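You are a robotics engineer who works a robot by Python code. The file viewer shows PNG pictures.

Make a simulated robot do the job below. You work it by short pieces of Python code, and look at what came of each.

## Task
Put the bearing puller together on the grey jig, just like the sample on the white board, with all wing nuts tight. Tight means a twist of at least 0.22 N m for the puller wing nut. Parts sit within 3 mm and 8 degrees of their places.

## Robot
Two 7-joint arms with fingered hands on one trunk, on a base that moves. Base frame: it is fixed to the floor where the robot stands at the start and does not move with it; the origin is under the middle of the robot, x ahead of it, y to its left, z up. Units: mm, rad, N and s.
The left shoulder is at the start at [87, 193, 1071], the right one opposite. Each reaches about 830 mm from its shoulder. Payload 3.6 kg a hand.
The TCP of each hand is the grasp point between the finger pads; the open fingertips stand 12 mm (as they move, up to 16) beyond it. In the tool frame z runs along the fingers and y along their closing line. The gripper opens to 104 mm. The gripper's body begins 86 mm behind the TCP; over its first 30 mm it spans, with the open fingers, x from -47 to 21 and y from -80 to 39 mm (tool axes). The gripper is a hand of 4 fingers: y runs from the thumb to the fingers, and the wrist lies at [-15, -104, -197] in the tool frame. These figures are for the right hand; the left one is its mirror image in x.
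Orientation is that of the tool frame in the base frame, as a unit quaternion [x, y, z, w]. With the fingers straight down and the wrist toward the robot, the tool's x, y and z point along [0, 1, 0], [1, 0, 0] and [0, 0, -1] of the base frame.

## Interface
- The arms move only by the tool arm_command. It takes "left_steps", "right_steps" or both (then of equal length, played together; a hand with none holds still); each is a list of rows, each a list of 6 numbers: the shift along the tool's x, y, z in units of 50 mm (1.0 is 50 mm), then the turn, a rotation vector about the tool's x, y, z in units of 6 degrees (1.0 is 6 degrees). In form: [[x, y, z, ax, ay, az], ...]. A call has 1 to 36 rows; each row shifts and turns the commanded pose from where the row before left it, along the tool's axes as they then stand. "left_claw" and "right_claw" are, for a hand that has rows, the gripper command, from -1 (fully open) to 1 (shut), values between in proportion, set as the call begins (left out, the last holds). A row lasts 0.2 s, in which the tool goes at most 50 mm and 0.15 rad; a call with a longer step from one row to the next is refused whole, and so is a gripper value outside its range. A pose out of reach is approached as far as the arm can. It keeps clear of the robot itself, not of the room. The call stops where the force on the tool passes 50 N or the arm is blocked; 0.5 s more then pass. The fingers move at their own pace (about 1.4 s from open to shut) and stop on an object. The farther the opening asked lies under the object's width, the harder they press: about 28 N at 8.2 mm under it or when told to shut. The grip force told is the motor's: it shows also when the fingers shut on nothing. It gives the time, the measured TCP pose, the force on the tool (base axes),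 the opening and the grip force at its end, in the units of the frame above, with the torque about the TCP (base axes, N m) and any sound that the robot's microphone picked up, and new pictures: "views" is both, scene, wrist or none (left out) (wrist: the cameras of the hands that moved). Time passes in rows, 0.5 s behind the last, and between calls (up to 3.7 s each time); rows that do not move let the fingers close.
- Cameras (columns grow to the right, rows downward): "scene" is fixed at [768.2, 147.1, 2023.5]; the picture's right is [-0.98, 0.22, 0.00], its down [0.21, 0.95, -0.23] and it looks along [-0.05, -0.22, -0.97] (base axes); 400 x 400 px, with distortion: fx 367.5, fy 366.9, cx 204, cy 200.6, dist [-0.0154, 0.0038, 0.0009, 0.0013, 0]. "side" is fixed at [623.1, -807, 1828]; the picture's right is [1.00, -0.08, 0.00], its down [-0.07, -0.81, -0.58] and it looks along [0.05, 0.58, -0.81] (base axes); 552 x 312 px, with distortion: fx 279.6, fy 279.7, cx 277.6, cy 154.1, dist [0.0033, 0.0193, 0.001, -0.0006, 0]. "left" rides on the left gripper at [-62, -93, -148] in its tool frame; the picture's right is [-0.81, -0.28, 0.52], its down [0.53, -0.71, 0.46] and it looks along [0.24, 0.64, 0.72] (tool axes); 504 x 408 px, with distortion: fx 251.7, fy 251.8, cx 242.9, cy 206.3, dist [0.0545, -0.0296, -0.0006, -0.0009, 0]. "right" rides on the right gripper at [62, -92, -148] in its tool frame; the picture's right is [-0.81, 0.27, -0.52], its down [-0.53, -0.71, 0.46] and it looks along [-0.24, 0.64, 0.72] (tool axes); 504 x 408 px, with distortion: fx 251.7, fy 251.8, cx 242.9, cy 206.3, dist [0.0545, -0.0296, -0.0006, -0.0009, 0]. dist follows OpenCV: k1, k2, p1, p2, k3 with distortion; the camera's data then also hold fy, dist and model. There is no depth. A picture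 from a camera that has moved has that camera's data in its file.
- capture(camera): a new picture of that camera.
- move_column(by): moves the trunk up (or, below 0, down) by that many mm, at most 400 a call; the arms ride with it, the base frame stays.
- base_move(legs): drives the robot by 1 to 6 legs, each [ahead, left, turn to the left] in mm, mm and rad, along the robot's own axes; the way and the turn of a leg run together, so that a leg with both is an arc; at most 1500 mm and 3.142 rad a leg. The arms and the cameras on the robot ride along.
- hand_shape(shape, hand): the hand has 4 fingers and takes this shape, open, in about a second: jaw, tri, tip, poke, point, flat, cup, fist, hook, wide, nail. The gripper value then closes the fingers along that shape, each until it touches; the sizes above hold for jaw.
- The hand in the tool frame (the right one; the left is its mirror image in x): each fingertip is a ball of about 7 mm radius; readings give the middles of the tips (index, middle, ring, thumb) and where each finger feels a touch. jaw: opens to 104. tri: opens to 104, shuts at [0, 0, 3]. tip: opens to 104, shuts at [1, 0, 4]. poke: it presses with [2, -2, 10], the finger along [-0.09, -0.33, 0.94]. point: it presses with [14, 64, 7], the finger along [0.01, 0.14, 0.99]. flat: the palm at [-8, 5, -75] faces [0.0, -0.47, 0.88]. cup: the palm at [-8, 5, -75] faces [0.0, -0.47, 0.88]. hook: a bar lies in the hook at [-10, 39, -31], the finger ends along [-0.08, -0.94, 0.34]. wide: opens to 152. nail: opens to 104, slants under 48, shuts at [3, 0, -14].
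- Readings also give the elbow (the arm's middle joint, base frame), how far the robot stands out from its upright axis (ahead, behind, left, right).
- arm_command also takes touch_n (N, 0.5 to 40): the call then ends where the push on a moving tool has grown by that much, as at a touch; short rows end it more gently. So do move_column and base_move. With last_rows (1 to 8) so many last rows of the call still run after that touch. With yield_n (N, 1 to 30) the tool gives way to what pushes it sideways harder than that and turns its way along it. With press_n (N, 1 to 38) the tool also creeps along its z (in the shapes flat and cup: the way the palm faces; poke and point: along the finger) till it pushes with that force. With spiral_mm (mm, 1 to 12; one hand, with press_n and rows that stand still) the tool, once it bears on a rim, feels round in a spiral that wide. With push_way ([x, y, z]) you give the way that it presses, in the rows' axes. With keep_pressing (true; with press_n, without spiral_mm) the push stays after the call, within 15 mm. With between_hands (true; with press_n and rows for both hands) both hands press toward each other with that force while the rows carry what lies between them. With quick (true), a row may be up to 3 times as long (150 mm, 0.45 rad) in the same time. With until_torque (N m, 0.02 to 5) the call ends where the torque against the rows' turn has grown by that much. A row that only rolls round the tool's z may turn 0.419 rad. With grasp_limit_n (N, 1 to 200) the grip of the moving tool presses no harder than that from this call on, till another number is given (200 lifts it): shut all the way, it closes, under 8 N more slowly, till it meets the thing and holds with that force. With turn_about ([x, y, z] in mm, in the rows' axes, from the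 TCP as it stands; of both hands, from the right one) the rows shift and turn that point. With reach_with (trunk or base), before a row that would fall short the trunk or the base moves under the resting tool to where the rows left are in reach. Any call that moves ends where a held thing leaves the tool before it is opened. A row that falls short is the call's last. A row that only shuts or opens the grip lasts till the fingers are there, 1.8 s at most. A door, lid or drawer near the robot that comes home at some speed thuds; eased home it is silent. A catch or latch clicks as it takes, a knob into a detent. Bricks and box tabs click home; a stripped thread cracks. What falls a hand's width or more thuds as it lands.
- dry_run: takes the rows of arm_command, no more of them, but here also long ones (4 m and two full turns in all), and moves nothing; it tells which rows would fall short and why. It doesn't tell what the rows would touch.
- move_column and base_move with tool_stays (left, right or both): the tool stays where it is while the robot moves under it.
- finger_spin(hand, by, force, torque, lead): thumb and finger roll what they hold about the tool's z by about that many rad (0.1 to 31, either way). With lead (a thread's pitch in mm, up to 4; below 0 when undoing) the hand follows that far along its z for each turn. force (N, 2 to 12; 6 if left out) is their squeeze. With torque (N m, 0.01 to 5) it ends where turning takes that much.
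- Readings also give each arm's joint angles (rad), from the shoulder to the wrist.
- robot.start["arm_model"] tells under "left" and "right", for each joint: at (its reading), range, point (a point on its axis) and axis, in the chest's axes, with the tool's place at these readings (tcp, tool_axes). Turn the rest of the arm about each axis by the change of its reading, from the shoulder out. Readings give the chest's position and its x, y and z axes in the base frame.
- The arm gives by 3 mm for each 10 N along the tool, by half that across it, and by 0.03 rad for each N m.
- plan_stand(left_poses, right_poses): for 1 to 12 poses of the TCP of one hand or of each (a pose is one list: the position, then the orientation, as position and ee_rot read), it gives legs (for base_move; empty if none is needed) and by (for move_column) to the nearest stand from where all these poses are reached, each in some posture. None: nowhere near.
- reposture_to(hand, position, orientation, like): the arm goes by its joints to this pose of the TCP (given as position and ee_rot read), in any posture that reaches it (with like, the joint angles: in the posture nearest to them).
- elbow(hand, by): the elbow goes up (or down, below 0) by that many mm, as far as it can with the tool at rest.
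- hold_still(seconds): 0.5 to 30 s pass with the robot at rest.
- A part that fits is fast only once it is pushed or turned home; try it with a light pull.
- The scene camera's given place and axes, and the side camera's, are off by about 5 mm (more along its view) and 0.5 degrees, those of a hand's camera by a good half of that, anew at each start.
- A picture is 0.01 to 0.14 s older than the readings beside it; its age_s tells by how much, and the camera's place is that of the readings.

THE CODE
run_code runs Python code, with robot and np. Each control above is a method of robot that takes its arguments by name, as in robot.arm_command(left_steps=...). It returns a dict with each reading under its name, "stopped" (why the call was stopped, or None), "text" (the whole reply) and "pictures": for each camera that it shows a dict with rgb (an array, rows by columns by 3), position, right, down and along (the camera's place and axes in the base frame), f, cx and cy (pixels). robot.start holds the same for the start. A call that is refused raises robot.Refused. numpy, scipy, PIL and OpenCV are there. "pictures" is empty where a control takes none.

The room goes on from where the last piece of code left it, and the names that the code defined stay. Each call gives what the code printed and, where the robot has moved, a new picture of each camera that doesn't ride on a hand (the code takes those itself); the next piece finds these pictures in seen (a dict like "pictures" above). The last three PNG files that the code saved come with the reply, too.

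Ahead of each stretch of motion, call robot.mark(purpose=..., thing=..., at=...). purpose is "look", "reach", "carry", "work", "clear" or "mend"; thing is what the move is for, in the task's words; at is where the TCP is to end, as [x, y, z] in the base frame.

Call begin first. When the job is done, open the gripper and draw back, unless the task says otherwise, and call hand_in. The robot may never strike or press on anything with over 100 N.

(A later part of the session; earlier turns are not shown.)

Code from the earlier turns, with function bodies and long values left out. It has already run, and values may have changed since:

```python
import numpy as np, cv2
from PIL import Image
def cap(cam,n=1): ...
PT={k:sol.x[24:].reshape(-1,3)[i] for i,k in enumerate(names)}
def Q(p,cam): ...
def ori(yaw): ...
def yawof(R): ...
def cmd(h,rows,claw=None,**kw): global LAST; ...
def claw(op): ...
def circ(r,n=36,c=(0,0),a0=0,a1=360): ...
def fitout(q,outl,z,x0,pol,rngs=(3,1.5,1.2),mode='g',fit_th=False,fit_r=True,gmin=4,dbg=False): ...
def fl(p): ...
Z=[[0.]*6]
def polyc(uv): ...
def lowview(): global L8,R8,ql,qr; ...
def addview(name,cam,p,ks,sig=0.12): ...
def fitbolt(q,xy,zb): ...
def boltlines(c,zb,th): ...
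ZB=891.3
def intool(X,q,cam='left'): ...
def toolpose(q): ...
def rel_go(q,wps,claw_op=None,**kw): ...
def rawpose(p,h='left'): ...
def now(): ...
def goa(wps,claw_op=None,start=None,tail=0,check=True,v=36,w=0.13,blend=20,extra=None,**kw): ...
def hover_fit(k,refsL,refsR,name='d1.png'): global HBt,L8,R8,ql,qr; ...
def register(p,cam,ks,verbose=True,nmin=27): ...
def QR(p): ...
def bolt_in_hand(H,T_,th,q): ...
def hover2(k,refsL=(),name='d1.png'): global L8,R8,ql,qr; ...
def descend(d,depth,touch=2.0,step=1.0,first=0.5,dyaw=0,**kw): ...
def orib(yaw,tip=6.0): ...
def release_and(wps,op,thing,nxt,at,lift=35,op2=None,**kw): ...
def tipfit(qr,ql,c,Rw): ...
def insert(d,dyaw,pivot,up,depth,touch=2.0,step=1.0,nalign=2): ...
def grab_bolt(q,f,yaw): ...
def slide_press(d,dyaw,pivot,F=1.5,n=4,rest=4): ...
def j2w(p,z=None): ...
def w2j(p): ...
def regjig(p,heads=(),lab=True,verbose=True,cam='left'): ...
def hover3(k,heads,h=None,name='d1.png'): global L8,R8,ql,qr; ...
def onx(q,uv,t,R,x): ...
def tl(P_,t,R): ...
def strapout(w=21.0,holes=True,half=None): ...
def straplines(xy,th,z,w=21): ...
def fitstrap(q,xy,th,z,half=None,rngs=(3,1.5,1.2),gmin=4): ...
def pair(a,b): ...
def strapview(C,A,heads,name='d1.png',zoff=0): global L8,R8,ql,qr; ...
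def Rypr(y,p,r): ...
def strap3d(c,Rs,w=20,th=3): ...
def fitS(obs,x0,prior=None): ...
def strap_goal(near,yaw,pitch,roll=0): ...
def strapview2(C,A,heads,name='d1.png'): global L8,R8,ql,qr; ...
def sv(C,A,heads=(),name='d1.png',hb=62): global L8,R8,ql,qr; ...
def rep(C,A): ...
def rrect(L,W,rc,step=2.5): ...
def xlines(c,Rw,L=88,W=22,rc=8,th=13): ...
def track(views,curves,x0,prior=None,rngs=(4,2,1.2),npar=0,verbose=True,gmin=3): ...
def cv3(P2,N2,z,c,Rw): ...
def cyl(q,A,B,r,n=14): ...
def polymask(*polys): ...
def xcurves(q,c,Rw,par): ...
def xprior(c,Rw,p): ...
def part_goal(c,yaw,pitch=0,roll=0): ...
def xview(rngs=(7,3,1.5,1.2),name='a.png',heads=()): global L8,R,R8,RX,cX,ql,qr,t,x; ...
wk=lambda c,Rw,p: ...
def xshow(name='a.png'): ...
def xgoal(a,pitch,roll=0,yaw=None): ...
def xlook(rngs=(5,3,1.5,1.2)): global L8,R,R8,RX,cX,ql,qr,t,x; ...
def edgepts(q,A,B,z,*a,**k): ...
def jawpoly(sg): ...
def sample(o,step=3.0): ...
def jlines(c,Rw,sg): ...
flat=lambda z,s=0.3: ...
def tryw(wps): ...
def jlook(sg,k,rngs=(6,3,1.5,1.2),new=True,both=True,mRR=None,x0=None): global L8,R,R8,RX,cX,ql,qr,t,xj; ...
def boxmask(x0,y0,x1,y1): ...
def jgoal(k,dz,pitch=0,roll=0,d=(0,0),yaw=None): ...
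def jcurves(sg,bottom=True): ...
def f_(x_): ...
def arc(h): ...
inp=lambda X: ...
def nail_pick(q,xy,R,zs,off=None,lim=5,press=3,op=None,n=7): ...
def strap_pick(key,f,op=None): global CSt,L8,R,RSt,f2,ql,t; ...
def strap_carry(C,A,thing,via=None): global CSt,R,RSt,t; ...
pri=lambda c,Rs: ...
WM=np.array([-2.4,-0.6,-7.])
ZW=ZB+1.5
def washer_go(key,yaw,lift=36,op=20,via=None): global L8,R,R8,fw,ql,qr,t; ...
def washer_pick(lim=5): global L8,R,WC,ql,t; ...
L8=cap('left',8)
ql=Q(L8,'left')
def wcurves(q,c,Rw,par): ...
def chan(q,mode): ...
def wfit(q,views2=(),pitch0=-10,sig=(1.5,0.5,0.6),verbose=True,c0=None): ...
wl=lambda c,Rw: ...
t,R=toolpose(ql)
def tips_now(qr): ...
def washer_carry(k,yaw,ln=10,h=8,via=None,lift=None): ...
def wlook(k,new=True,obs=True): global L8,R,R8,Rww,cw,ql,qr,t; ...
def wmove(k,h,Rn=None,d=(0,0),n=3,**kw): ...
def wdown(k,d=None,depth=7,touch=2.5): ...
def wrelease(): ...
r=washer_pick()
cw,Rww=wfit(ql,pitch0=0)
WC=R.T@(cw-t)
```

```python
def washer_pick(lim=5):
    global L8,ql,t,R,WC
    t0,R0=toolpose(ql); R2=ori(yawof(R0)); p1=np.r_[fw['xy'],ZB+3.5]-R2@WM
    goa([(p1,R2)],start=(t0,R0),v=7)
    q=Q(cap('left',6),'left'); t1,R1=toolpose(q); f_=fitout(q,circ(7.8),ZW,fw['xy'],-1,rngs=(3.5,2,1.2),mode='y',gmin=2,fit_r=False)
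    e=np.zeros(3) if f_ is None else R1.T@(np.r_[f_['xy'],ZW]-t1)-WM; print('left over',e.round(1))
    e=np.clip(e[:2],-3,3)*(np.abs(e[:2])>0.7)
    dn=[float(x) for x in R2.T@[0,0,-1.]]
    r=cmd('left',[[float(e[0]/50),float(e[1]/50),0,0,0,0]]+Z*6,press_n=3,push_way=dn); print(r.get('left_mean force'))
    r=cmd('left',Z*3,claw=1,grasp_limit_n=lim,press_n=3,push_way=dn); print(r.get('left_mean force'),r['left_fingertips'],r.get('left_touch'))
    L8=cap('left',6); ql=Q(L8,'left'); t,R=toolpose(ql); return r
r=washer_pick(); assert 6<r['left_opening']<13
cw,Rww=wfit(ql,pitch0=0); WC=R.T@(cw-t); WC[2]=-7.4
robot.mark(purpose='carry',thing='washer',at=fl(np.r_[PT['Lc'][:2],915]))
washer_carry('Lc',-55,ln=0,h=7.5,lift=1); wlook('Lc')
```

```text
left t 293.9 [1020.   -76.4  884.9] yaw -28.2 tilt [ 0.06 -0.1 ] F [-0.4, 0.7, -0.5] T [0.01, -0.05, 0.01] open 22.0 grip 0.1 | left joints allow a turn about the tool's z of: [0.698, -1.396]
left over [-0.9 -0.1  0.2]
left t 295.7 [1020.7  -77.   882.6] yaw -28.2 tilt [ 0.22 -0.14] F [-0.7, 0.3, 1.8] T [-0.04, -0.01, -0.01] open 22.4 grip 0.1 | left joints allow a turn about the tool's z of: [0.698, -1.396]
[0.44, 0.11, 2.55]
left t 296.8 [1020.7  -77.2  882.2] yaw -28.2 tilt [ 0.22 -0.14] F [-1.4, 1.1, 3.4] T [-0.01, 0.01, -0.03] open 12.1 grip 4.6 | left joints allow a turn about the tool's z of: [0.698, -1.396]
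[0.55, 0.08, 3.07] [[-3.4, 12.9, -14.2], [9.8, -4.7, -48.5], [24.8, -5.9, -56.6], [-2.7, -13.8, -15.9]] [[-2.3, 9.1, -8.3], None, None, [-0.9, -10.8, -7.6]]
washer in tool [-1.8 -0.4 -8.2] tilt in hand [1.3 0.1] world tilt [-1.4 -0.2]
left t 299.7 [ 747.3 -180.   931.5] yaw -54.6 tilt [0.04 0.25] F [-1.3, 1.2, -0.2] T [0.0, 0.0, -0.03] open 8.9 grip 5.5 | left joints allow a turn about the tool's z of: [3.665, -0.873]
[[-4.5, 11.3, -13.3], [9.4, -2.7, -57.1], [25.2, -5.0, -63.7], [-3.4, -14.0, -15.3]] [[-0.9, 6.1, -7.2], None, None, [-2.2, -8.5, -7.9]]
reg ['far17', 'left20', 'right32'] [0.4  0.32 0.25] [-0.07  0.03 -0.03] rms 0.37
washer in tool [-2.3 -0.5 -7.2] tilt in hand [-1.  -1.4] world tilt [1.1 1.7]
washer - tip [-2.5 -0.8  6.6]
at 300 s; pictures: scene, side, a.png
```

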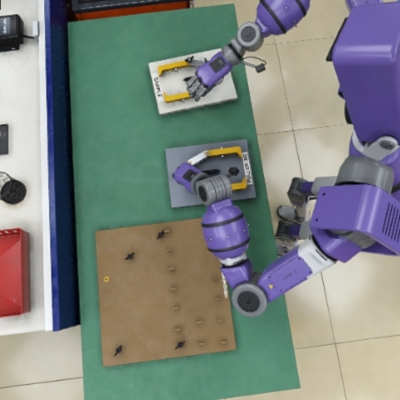

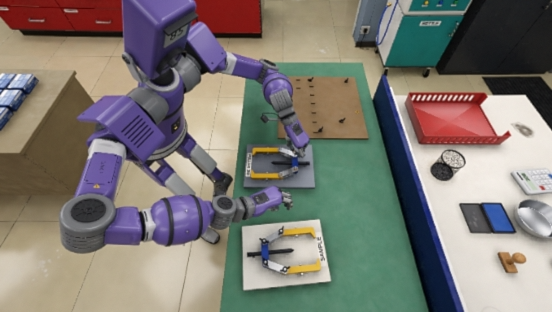

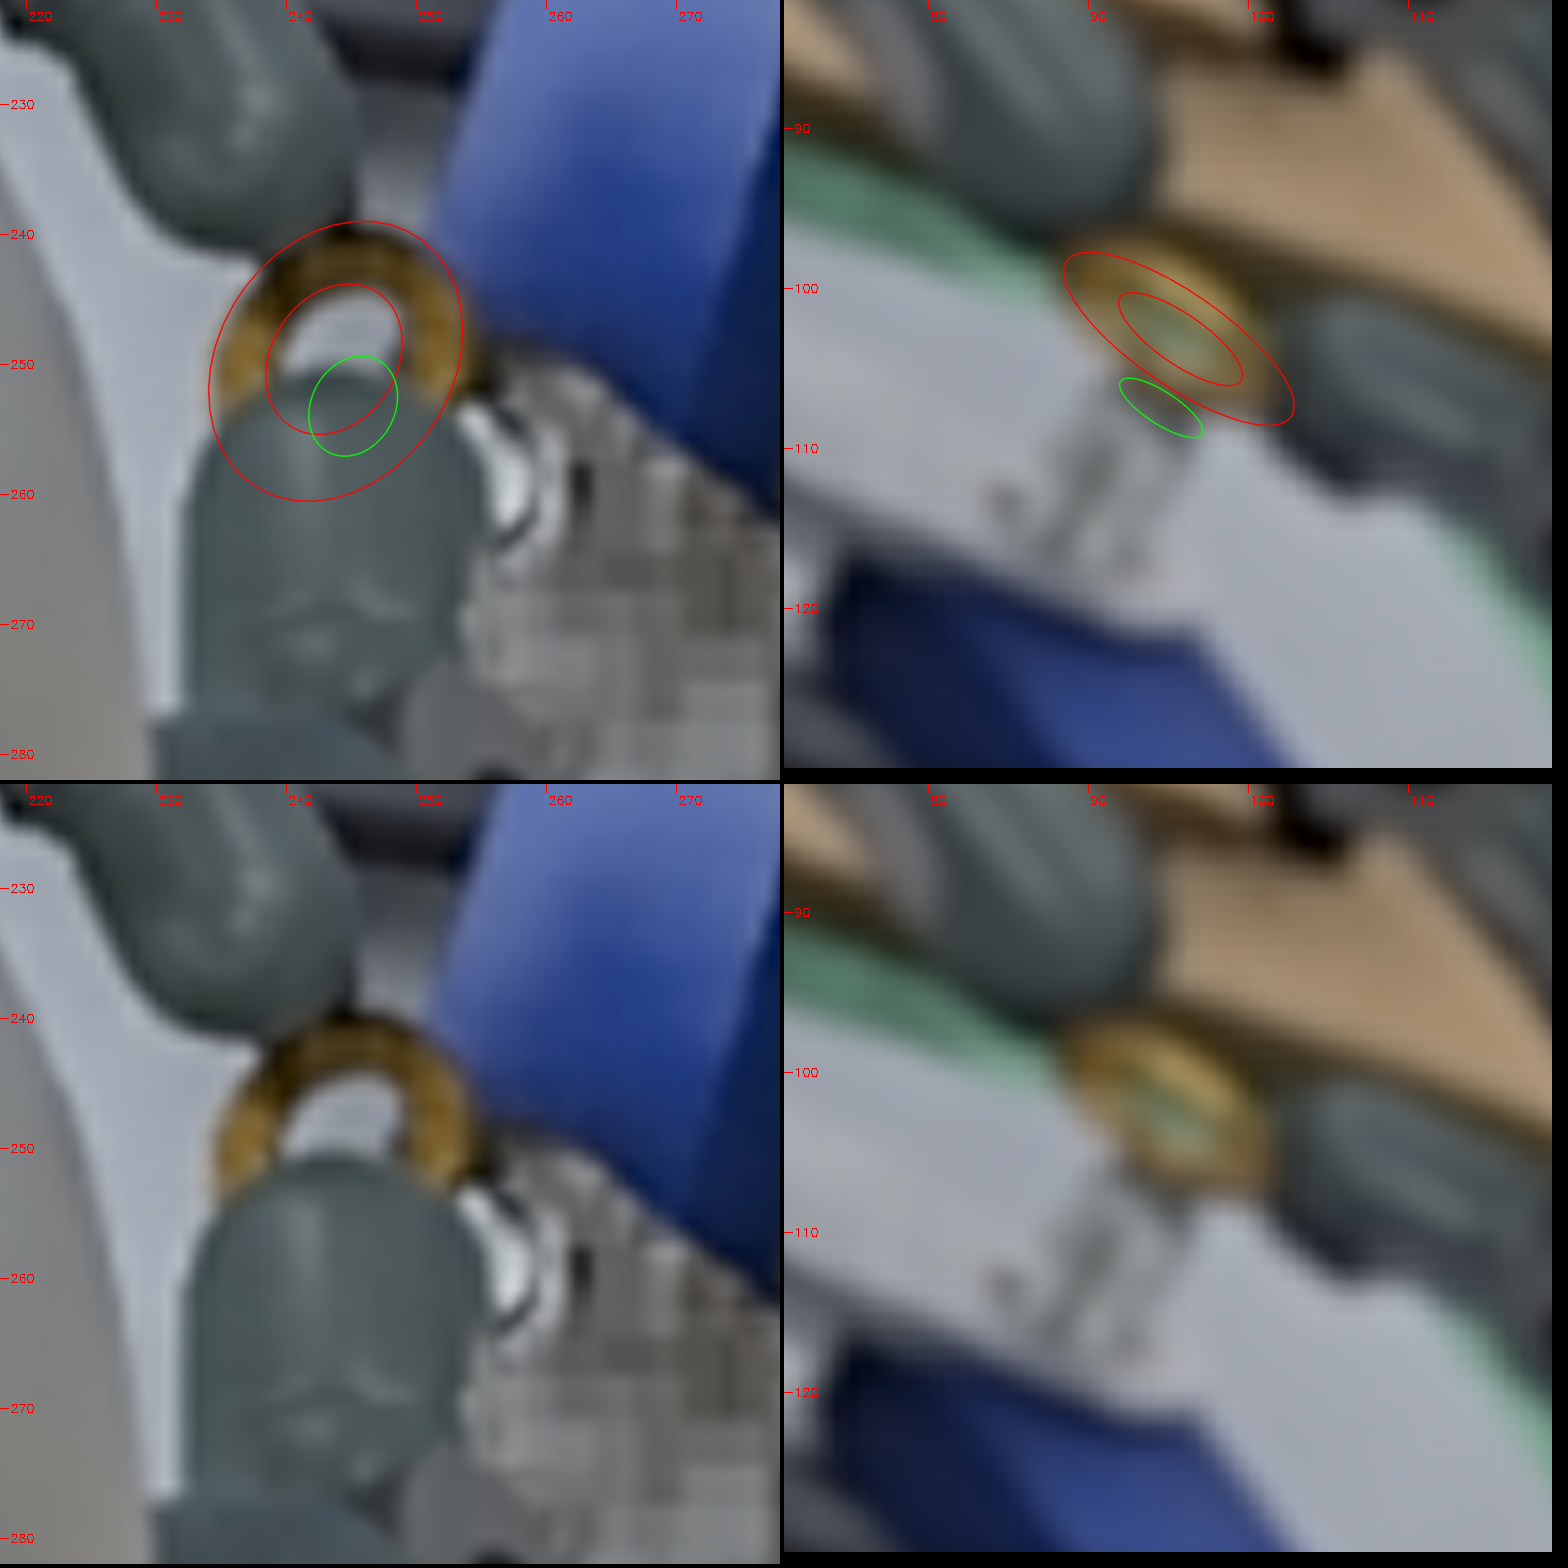

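```python
WC=R.T@(cw-t); wmove('Lc',3.8,d=(0.3,0.2),n=2); wlook('Lc')
```

```text
left t 300.6 [ 750.8 -178.6  928.3] yaw -54.6 tilt [-0.07  0.22] F [-0.5, -0.3, -0.1] T [0.03, -0.01, 0.0] open 8.9 grip 4.6 | left joints allow a turn about the tool's z of: [3.491, -0.873]
reg ['far16', 'left20', 'right32'] [-0.41  0.45  0.79] [-0.06 -0.02 -0.08] rms 0.36
washer in tool [-2.2 -0.3 -7.2] tilt in hand [ 1.  -2.1] world tilt [-0.9  2.3]
washer - tip [1.1 0.7 3.5]
at 301 s; pictures: scene, side, a.png
```

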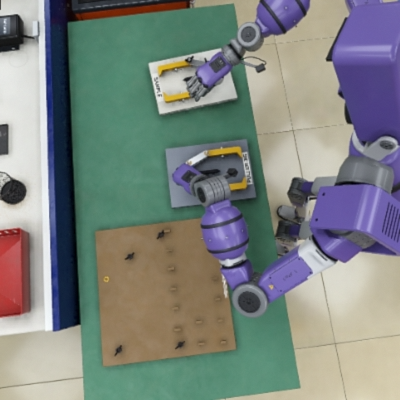

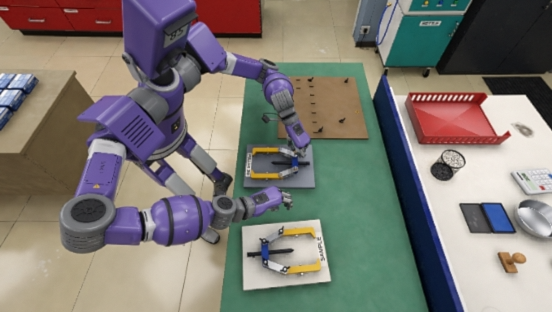

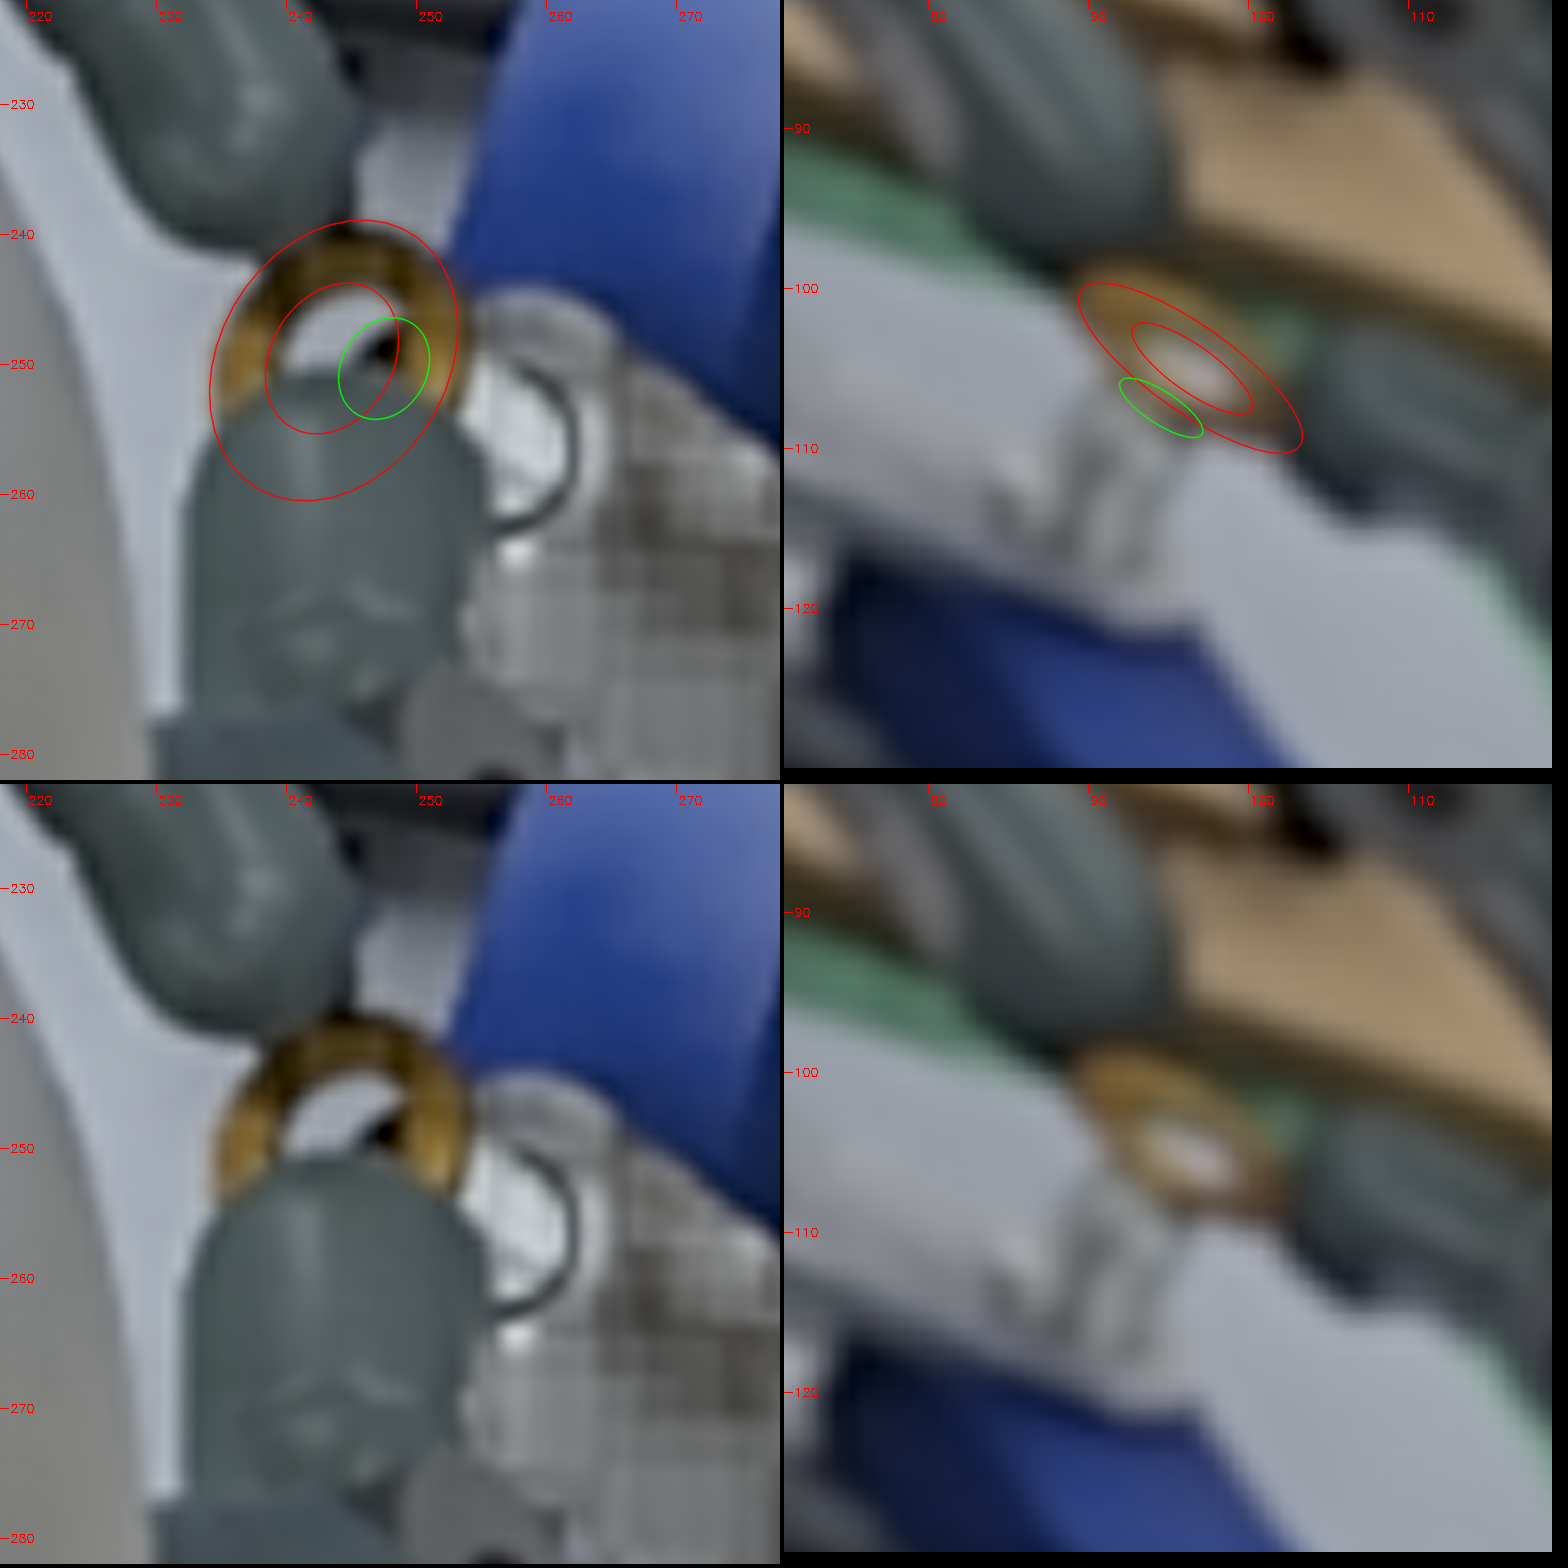

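```python
WC=R.T@(cw-t); wdown('Lc',(-1.3,-0.65),depth=6.5); wlook('Lc')
```

```text
left t 302.7 [ 750.9 -179.8  914.9] yaw -54.6 tilt [-0.07  0.22] F [-0.4, 0.5, -0.2] T [0.01, 0.02, 0.01] open 8.9 grip 5.2 | left joints allow a turn about the tool's z of: [3.491, -2.269]
[[-4.5, 11.3, -13.3], [9.4, -2.7, -57.1], [25.2, -5.0, -63.7], [-3.4, -14.0, -15.3]] [[-1.3, 5.5, -7.0], None, None, [-1.6, -8.9, -8.0]]
reg ['far16', 'left19', 'right32'] [ 0.06 -0.16  0.7 ] [ 0.01 -0.03 -0.03] rms 0.34
washer in tool [-2.2 -0.2 -7.3] tilt in hand [-4.5  0.5] world tilt [ 4.5 -0.2]
washer - tip [ 0.8 -1.1 -8.5]
at 303 s; pictures: scene, side, a.png
```

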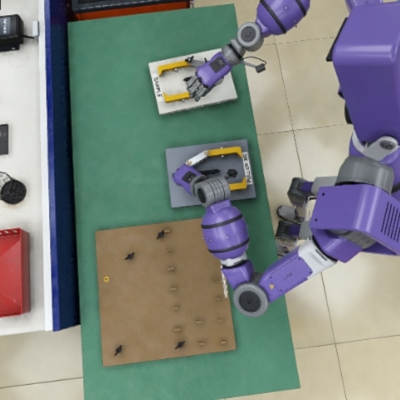

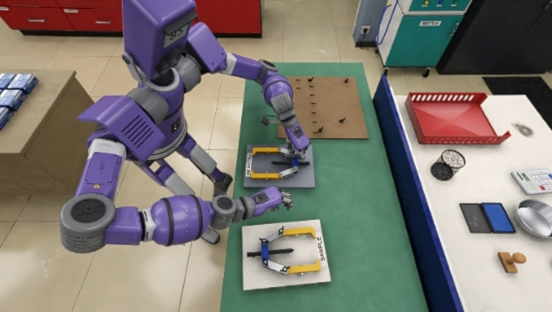

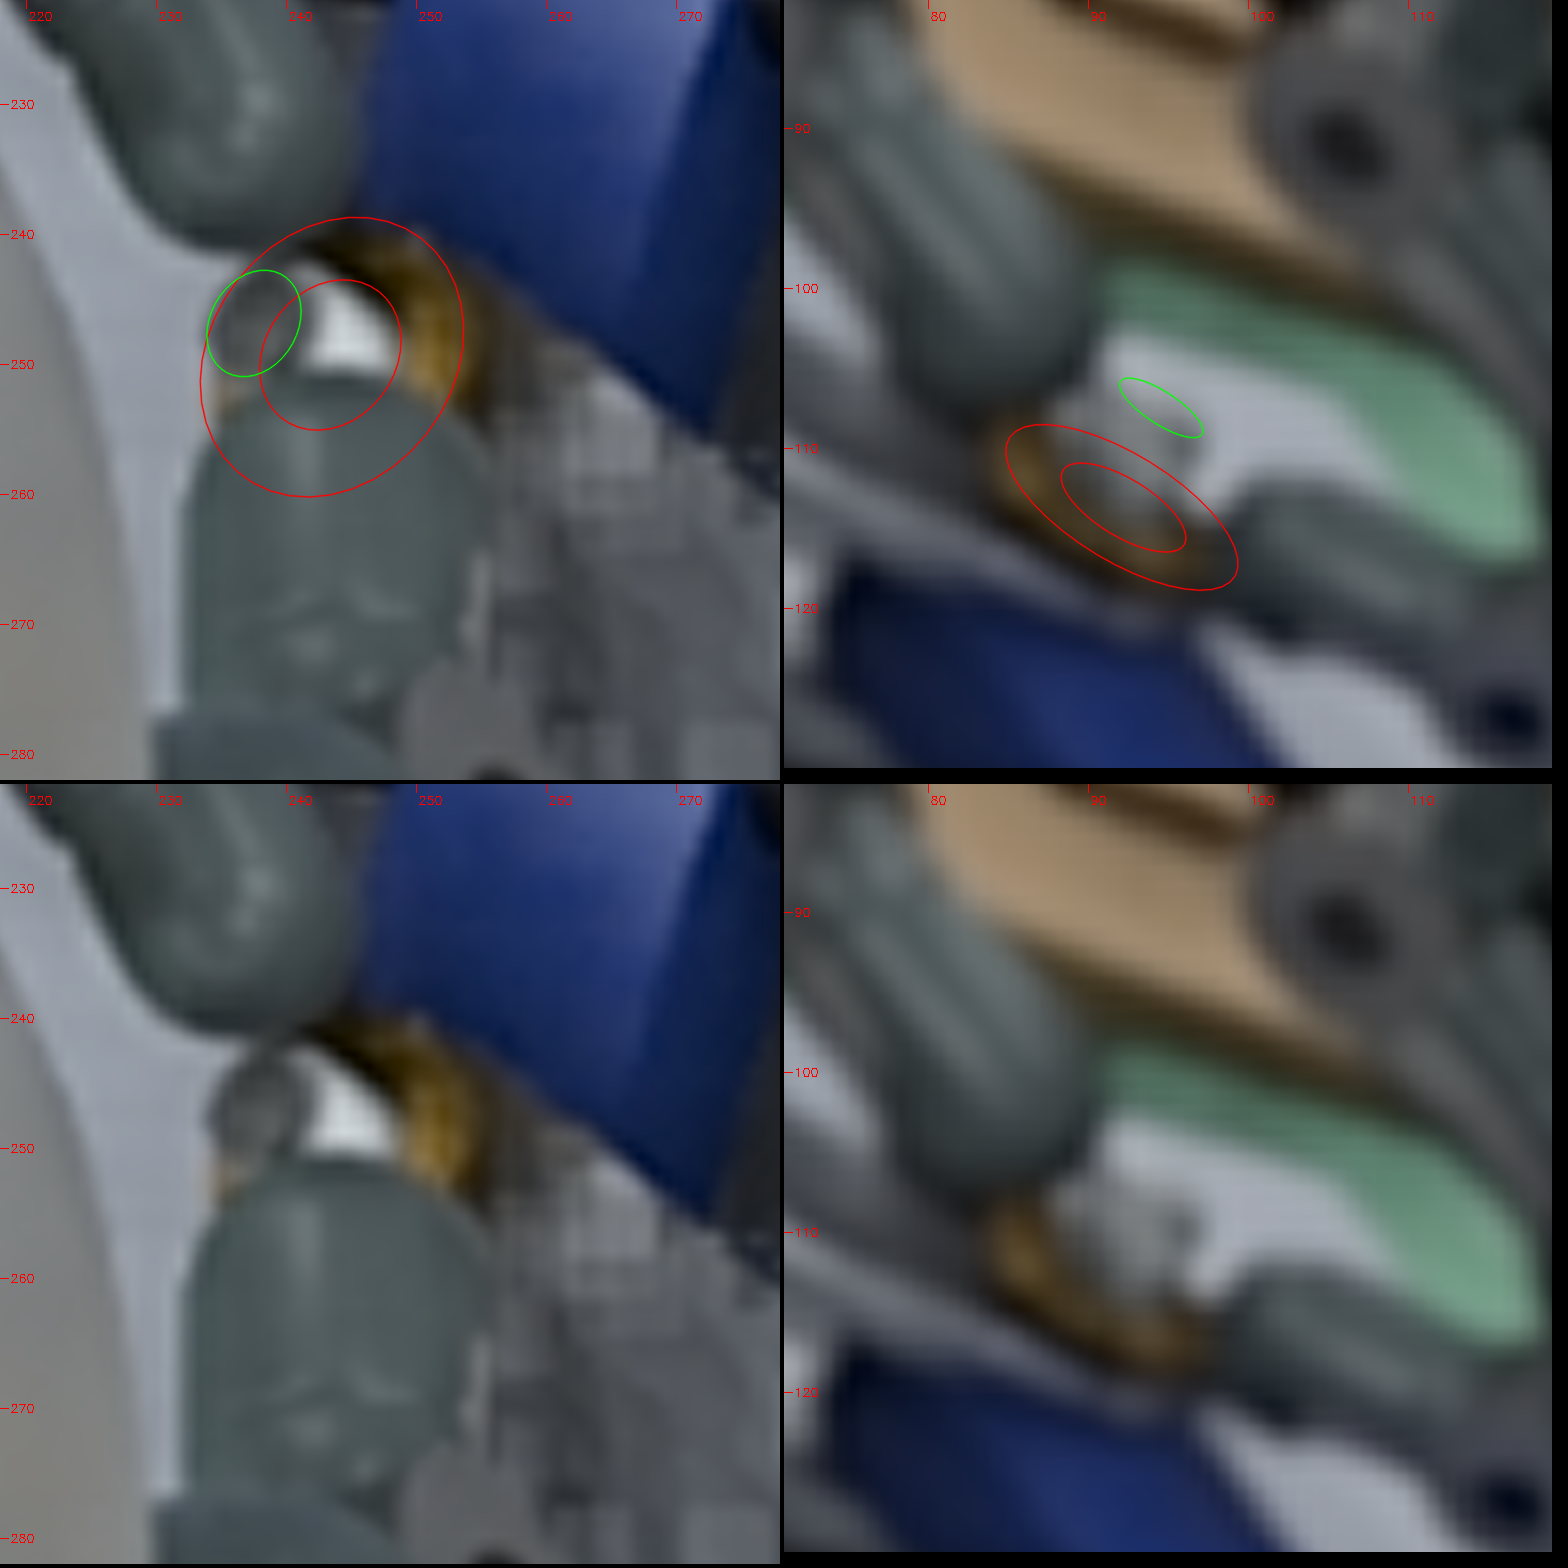

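```python
def wrelease():
    t,R=now(); robot.mark(purpose='clear',thing='washer',at=fl(t+[0,0,30]))
    r=cmd('left',Z,claw=claw(22))
wrelease()
washer_go('W4',-25,lift=32,op=None); Image.open('a.png').save('b.png')
assert abs(fw['dr'])<0.6 and fw['n']>15
r=washer_pick(); assert 6<r['left_opening']<13.5
cw,Rww=wfit(ql,pitch0=0); WC=R.T@(cw-t); WC[2]=-7.4
robot.mark(purpose='carry',thing='washer',at=fl(np.r_[PT['Lj'][:2],915]))
washer_carry('Lj',-72,ln=0,h=7.5,lift=1); wlook('Lj')
```

```text
left t 304.1 [ 751.1 -180.   915.1] yaw -54.6 tilt [-0.03  0.11] F [-0.6, -0.1, 0.0] T [0.0, 0.01, -0.02] open 22.0 grip 0.0 | left joints allow a turn about the tool's z of: [3.491, -2.269]
left t 306.9 [1070.3   54.3  899.4] yaw -25.4 tilt [ 0.12 -0.19] F [-0.2, -0.3, 0.2] T [0.01, 0.0, 0.0] open 22.1 grip 0.0 | left joints allow a turn about the tool's z of: [0.175, -1.396]
{'xy': array([1063.12075233,   53.33437763]), 'th': np.float64(0.0), 'dr': np.float64(-0.7954394170852671), 'rms': 0.19680673831688372, 'n': 25} {'xy': array([1063.60670339,   53.61593912]), 'th': np.float64(0.0), 'dr': np.float64(0.34769132075511433), 'rms': 0.13990511711451795, 'n': 30} [-4.8 -5.4  7.5]
Traceback (most recent call last):
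  File "code184", line 6, in <module>
    assert abs(fw['dr'])<0.6 and fw['n']>15
           ^^^^^^^^^^^^^^^^^^^^^^^^^^^^^^^^
AssertionError
at 307 s; pictures: scene, side, a.png, b.png
```

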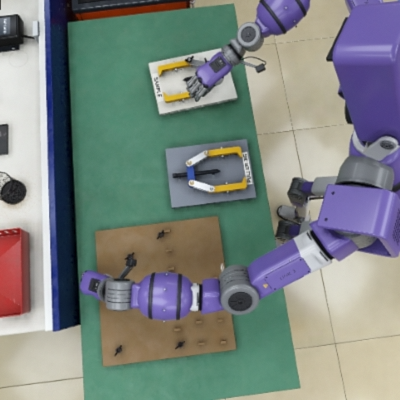

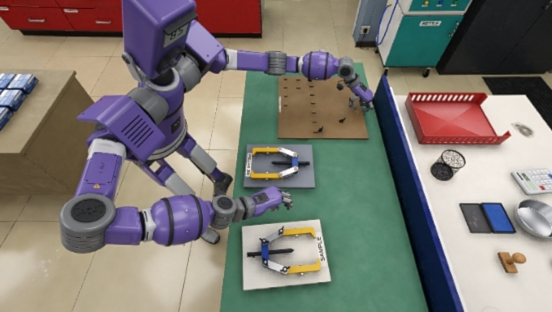

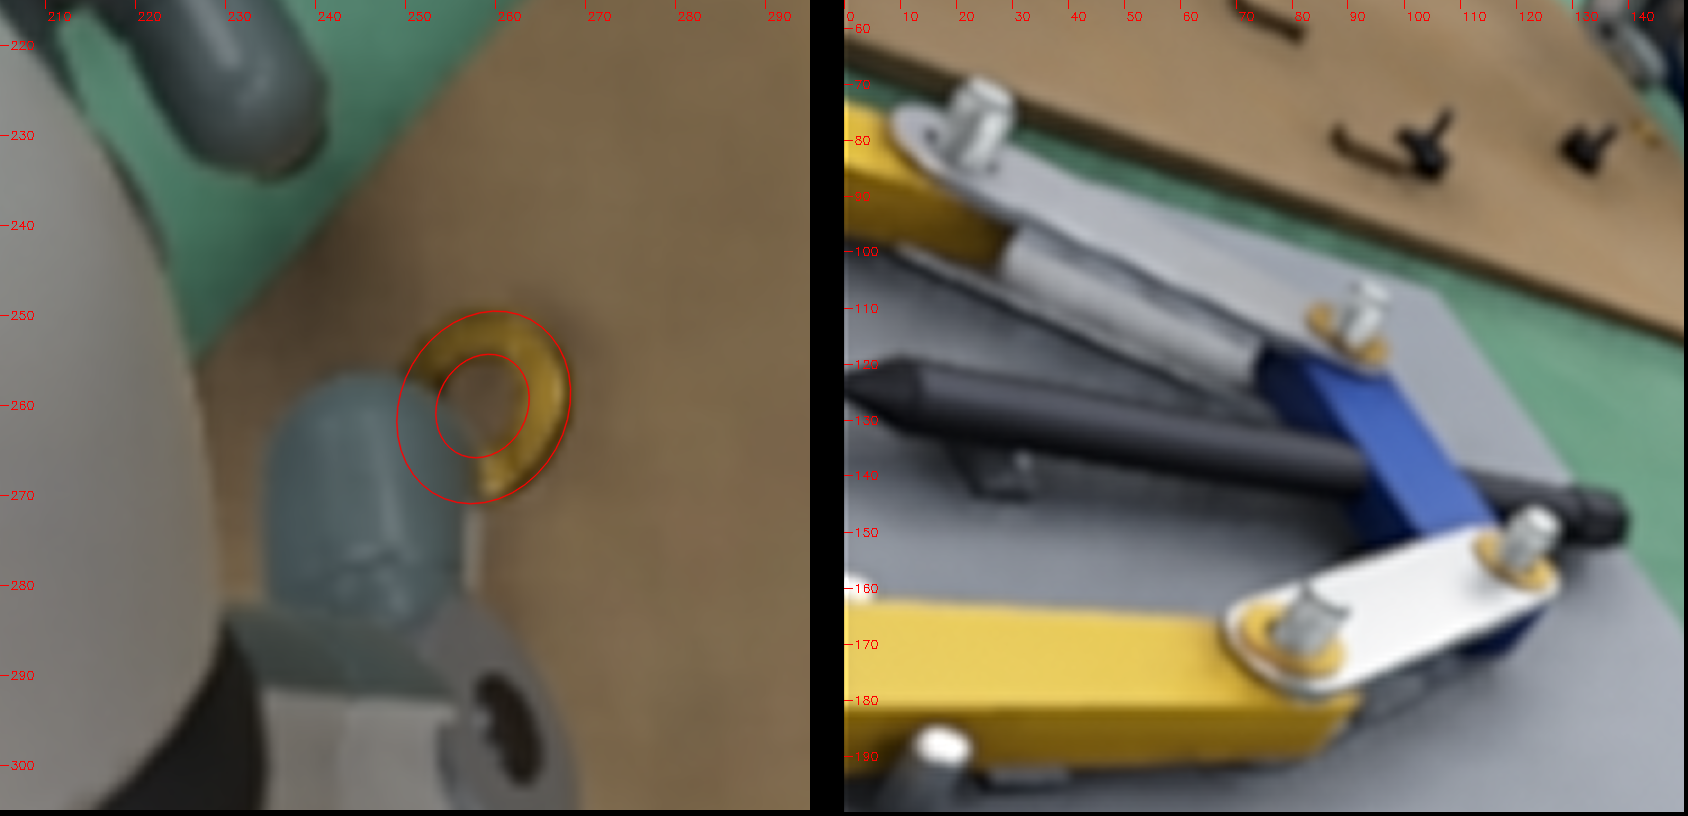

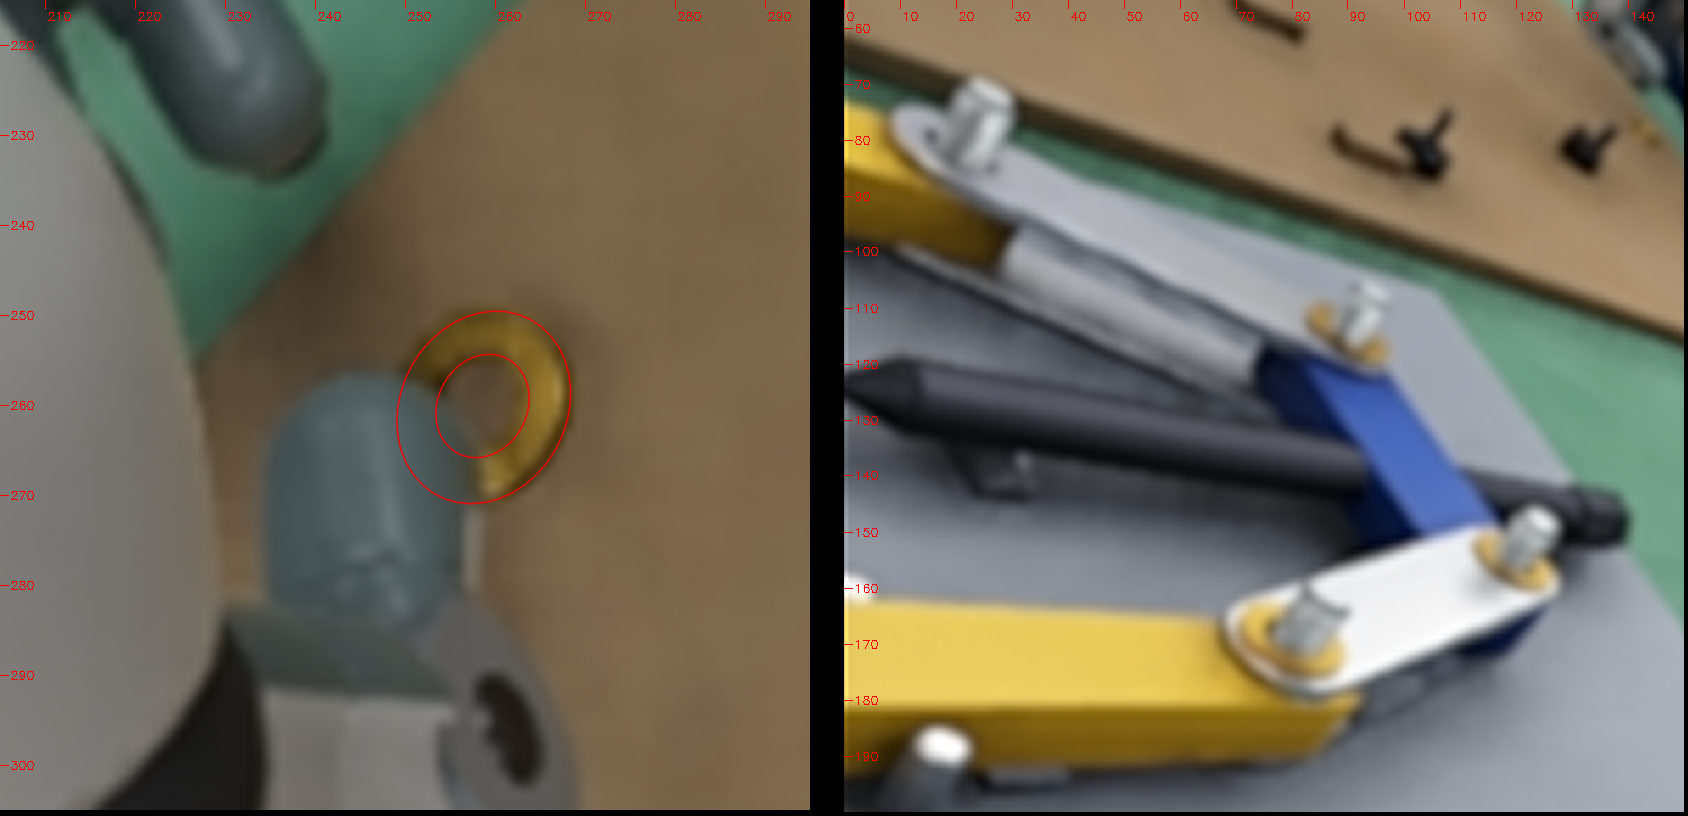

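```python
fw['xy']=np.array([1063.5,53.5])
r=washer_pick(); assert 6<r['left_opening']<13.5
cw,Rww=wfit(ql,pitch0=0); WC=R.T@(cw-t); WC[2]=-7.4
robot.mark(purpose='carry',thing='washer',at=fl(np.r_[PT['Lj'][:2],915]))
washer_carry('Lj',-72,ln=0,h=7.5,lift=1); wlook('Lj')
```

```text
left t 308.1 [1064.1   54.2  888.1] yaw -25.5 tilt [0.25 0.03] F [-0.6, 0.4, -0.3] T [0.01, 0.0, 0.01] open 22.1 grip 0.1 | left joints allow a turn about the tool's z of: [0.349, -1.396]
left over [1.2 0.6 2. ]
left t 309.6 [1065.4   54.1  883.6] yaw -25.4 tilt [ 0.38 -0.17] F [-0.2, 0.6, 3.9] T [-0.03, -0.02, 0.02] open 22.4 grip 0.0 | left joints allow a turn about the tool's z of: [0.349, -1.396]
[0.15, 0.29, 1.73]
left t 310.7 [1065.4   54.   883.1] yaw -25.4 tilt [ 0.38 -0.17] F [1.0, 0.6, 3.1] T [-0.05, -0.01, 0.0] open 11.4 grip 4.7 | left joints allow a turn about the tool's z of: [0.349, -1.396]
[0.35, 0.08, 2.69] [[-3.3, 12.0, -13.7], [9.2, -3.9, -48.0], [25.1, -6.6, -55.9], [-1.3, -13.6, -15.0]] [[-2.6, 8.3, -8.2], None, None, [-2.2, -9.2, -8.7]]
washer in tool [-2.6 -0.3 -8. ] tilt in hand [3.5 0.4] world tilt [-3.6 -0.8]
left t 314.2 [ 693.8 -148.3  930.2] yaw -71.9 tilt [-0.17  0.32] F [-0.9, -0.6, 0.0] T [-0.02, 0.0, 0.03] open 8.8 grip 2.8 | left joints allow a turn about the tool's z of: [3.665, -1.047]
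[[-2.1, 9.0, -14.2], [9.0, -4.0, -54.7], [25.4, -5.8, -61.3], [-2.2, -14.9, -14.2]] [[-0.9, 5.5, -8.2], None, None, [-1.9, -9.7, -7.2]]
reg ['far6', 'left32', 'near33', 'right37', 'l140', 'l28', 'l340', 'l48'] [-0.17  0.26  0.42] [-0.03  0.02  0.08] rms 0.26
washer in tool [-2.9 -0.5 -6.8] tilt in hand [-4.9  3.3] world tilt [ 4.7 -2.9]
washer - tip [-0.6 -0.9  5.5]
at 314 s; pictures: scene, side, a.png
```

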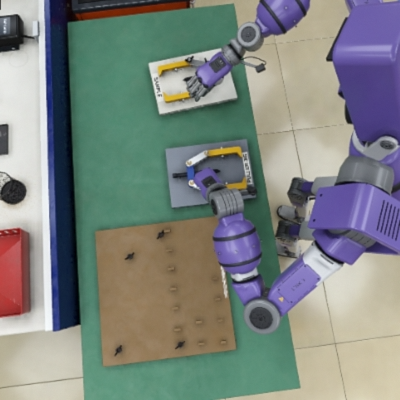

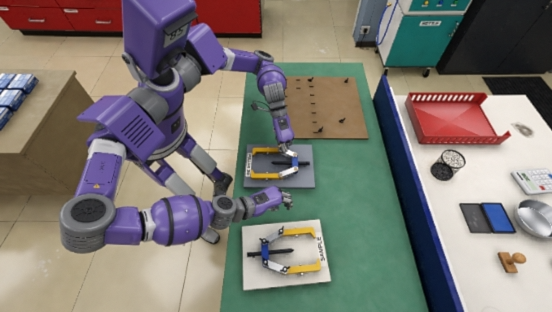

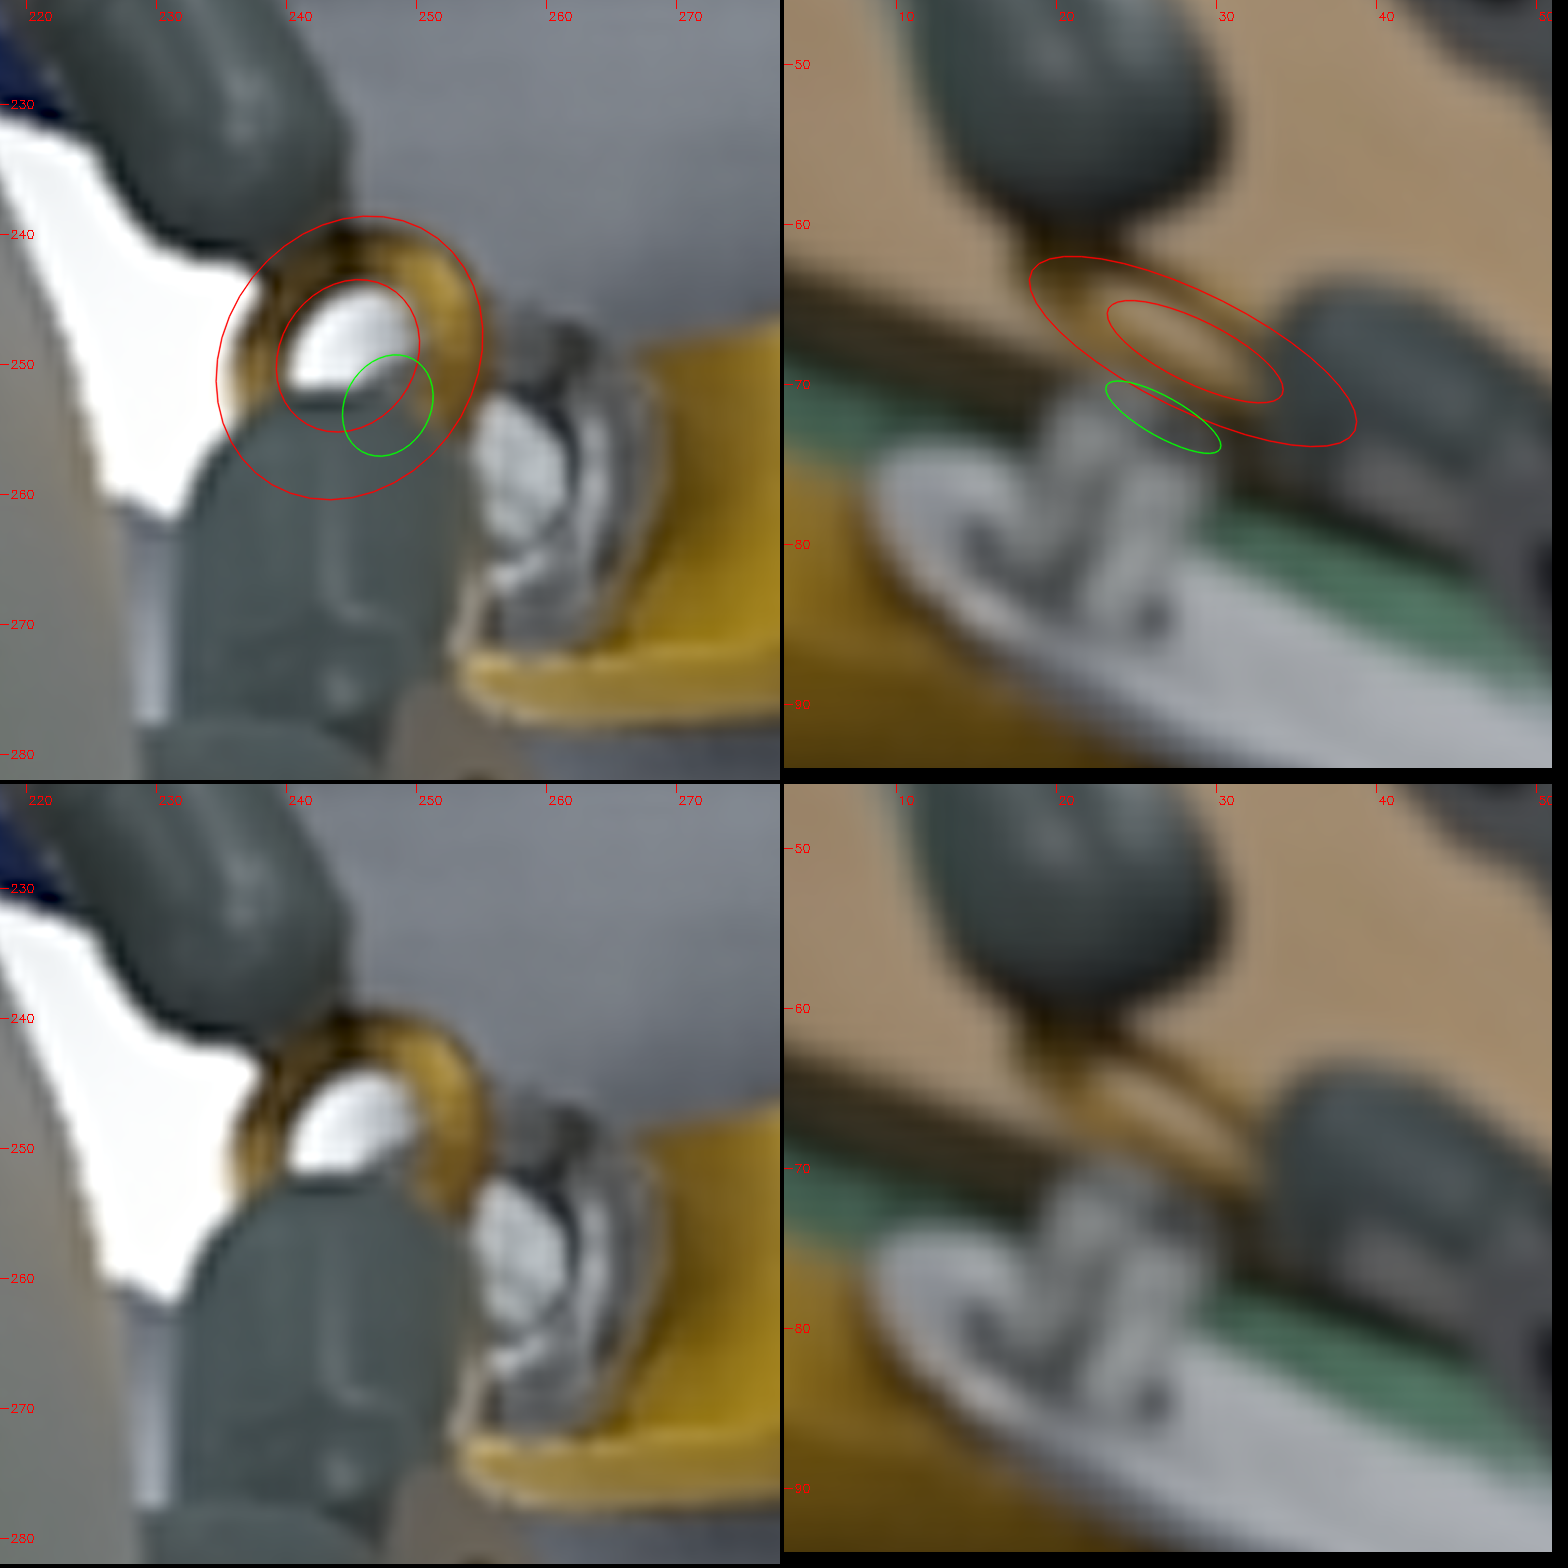

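```python
WC=R.T@(cw-t); wdown('Lj',(0.7,0.85),depth=6.5); wlook('Lj')
```

```text
left t 316.3 [ 694.5 -148.9  918. ] yaw -71.9 tilt [-0.28  0.3 ] F [0.9, 0.5, -0.6] T [0.01, 0.0, 0.02] open 8.9 grip 2.9 | left joints allow a turn about the tool's z of: [3.665, -1.047]
[[-3.9, 11.3, -13.6], [8.8, -2.9, -54.0], [25.4, -5.8, -61.3], [-2.3, -14.3, -15.6]] [[-1.1, 5.4, -8.5], None, None, [-1.0, -9.0, -7.4]]
reg ['left32', 'near31', 'right39', 'l140', 'l28', 'l340', 'l48'] [-0.24  0.43 -0.45] [ 0.03  0.01 -0.04] rms 0.32
washer in tool [-3.  -0.3 -6.9] tilt in hand [-10.3   1.6] world tilt [10.1 -1.1]
washer - tip [-0.2 -0.8 -7. ]
at 316 s; pictures: scene, side, a.png
```

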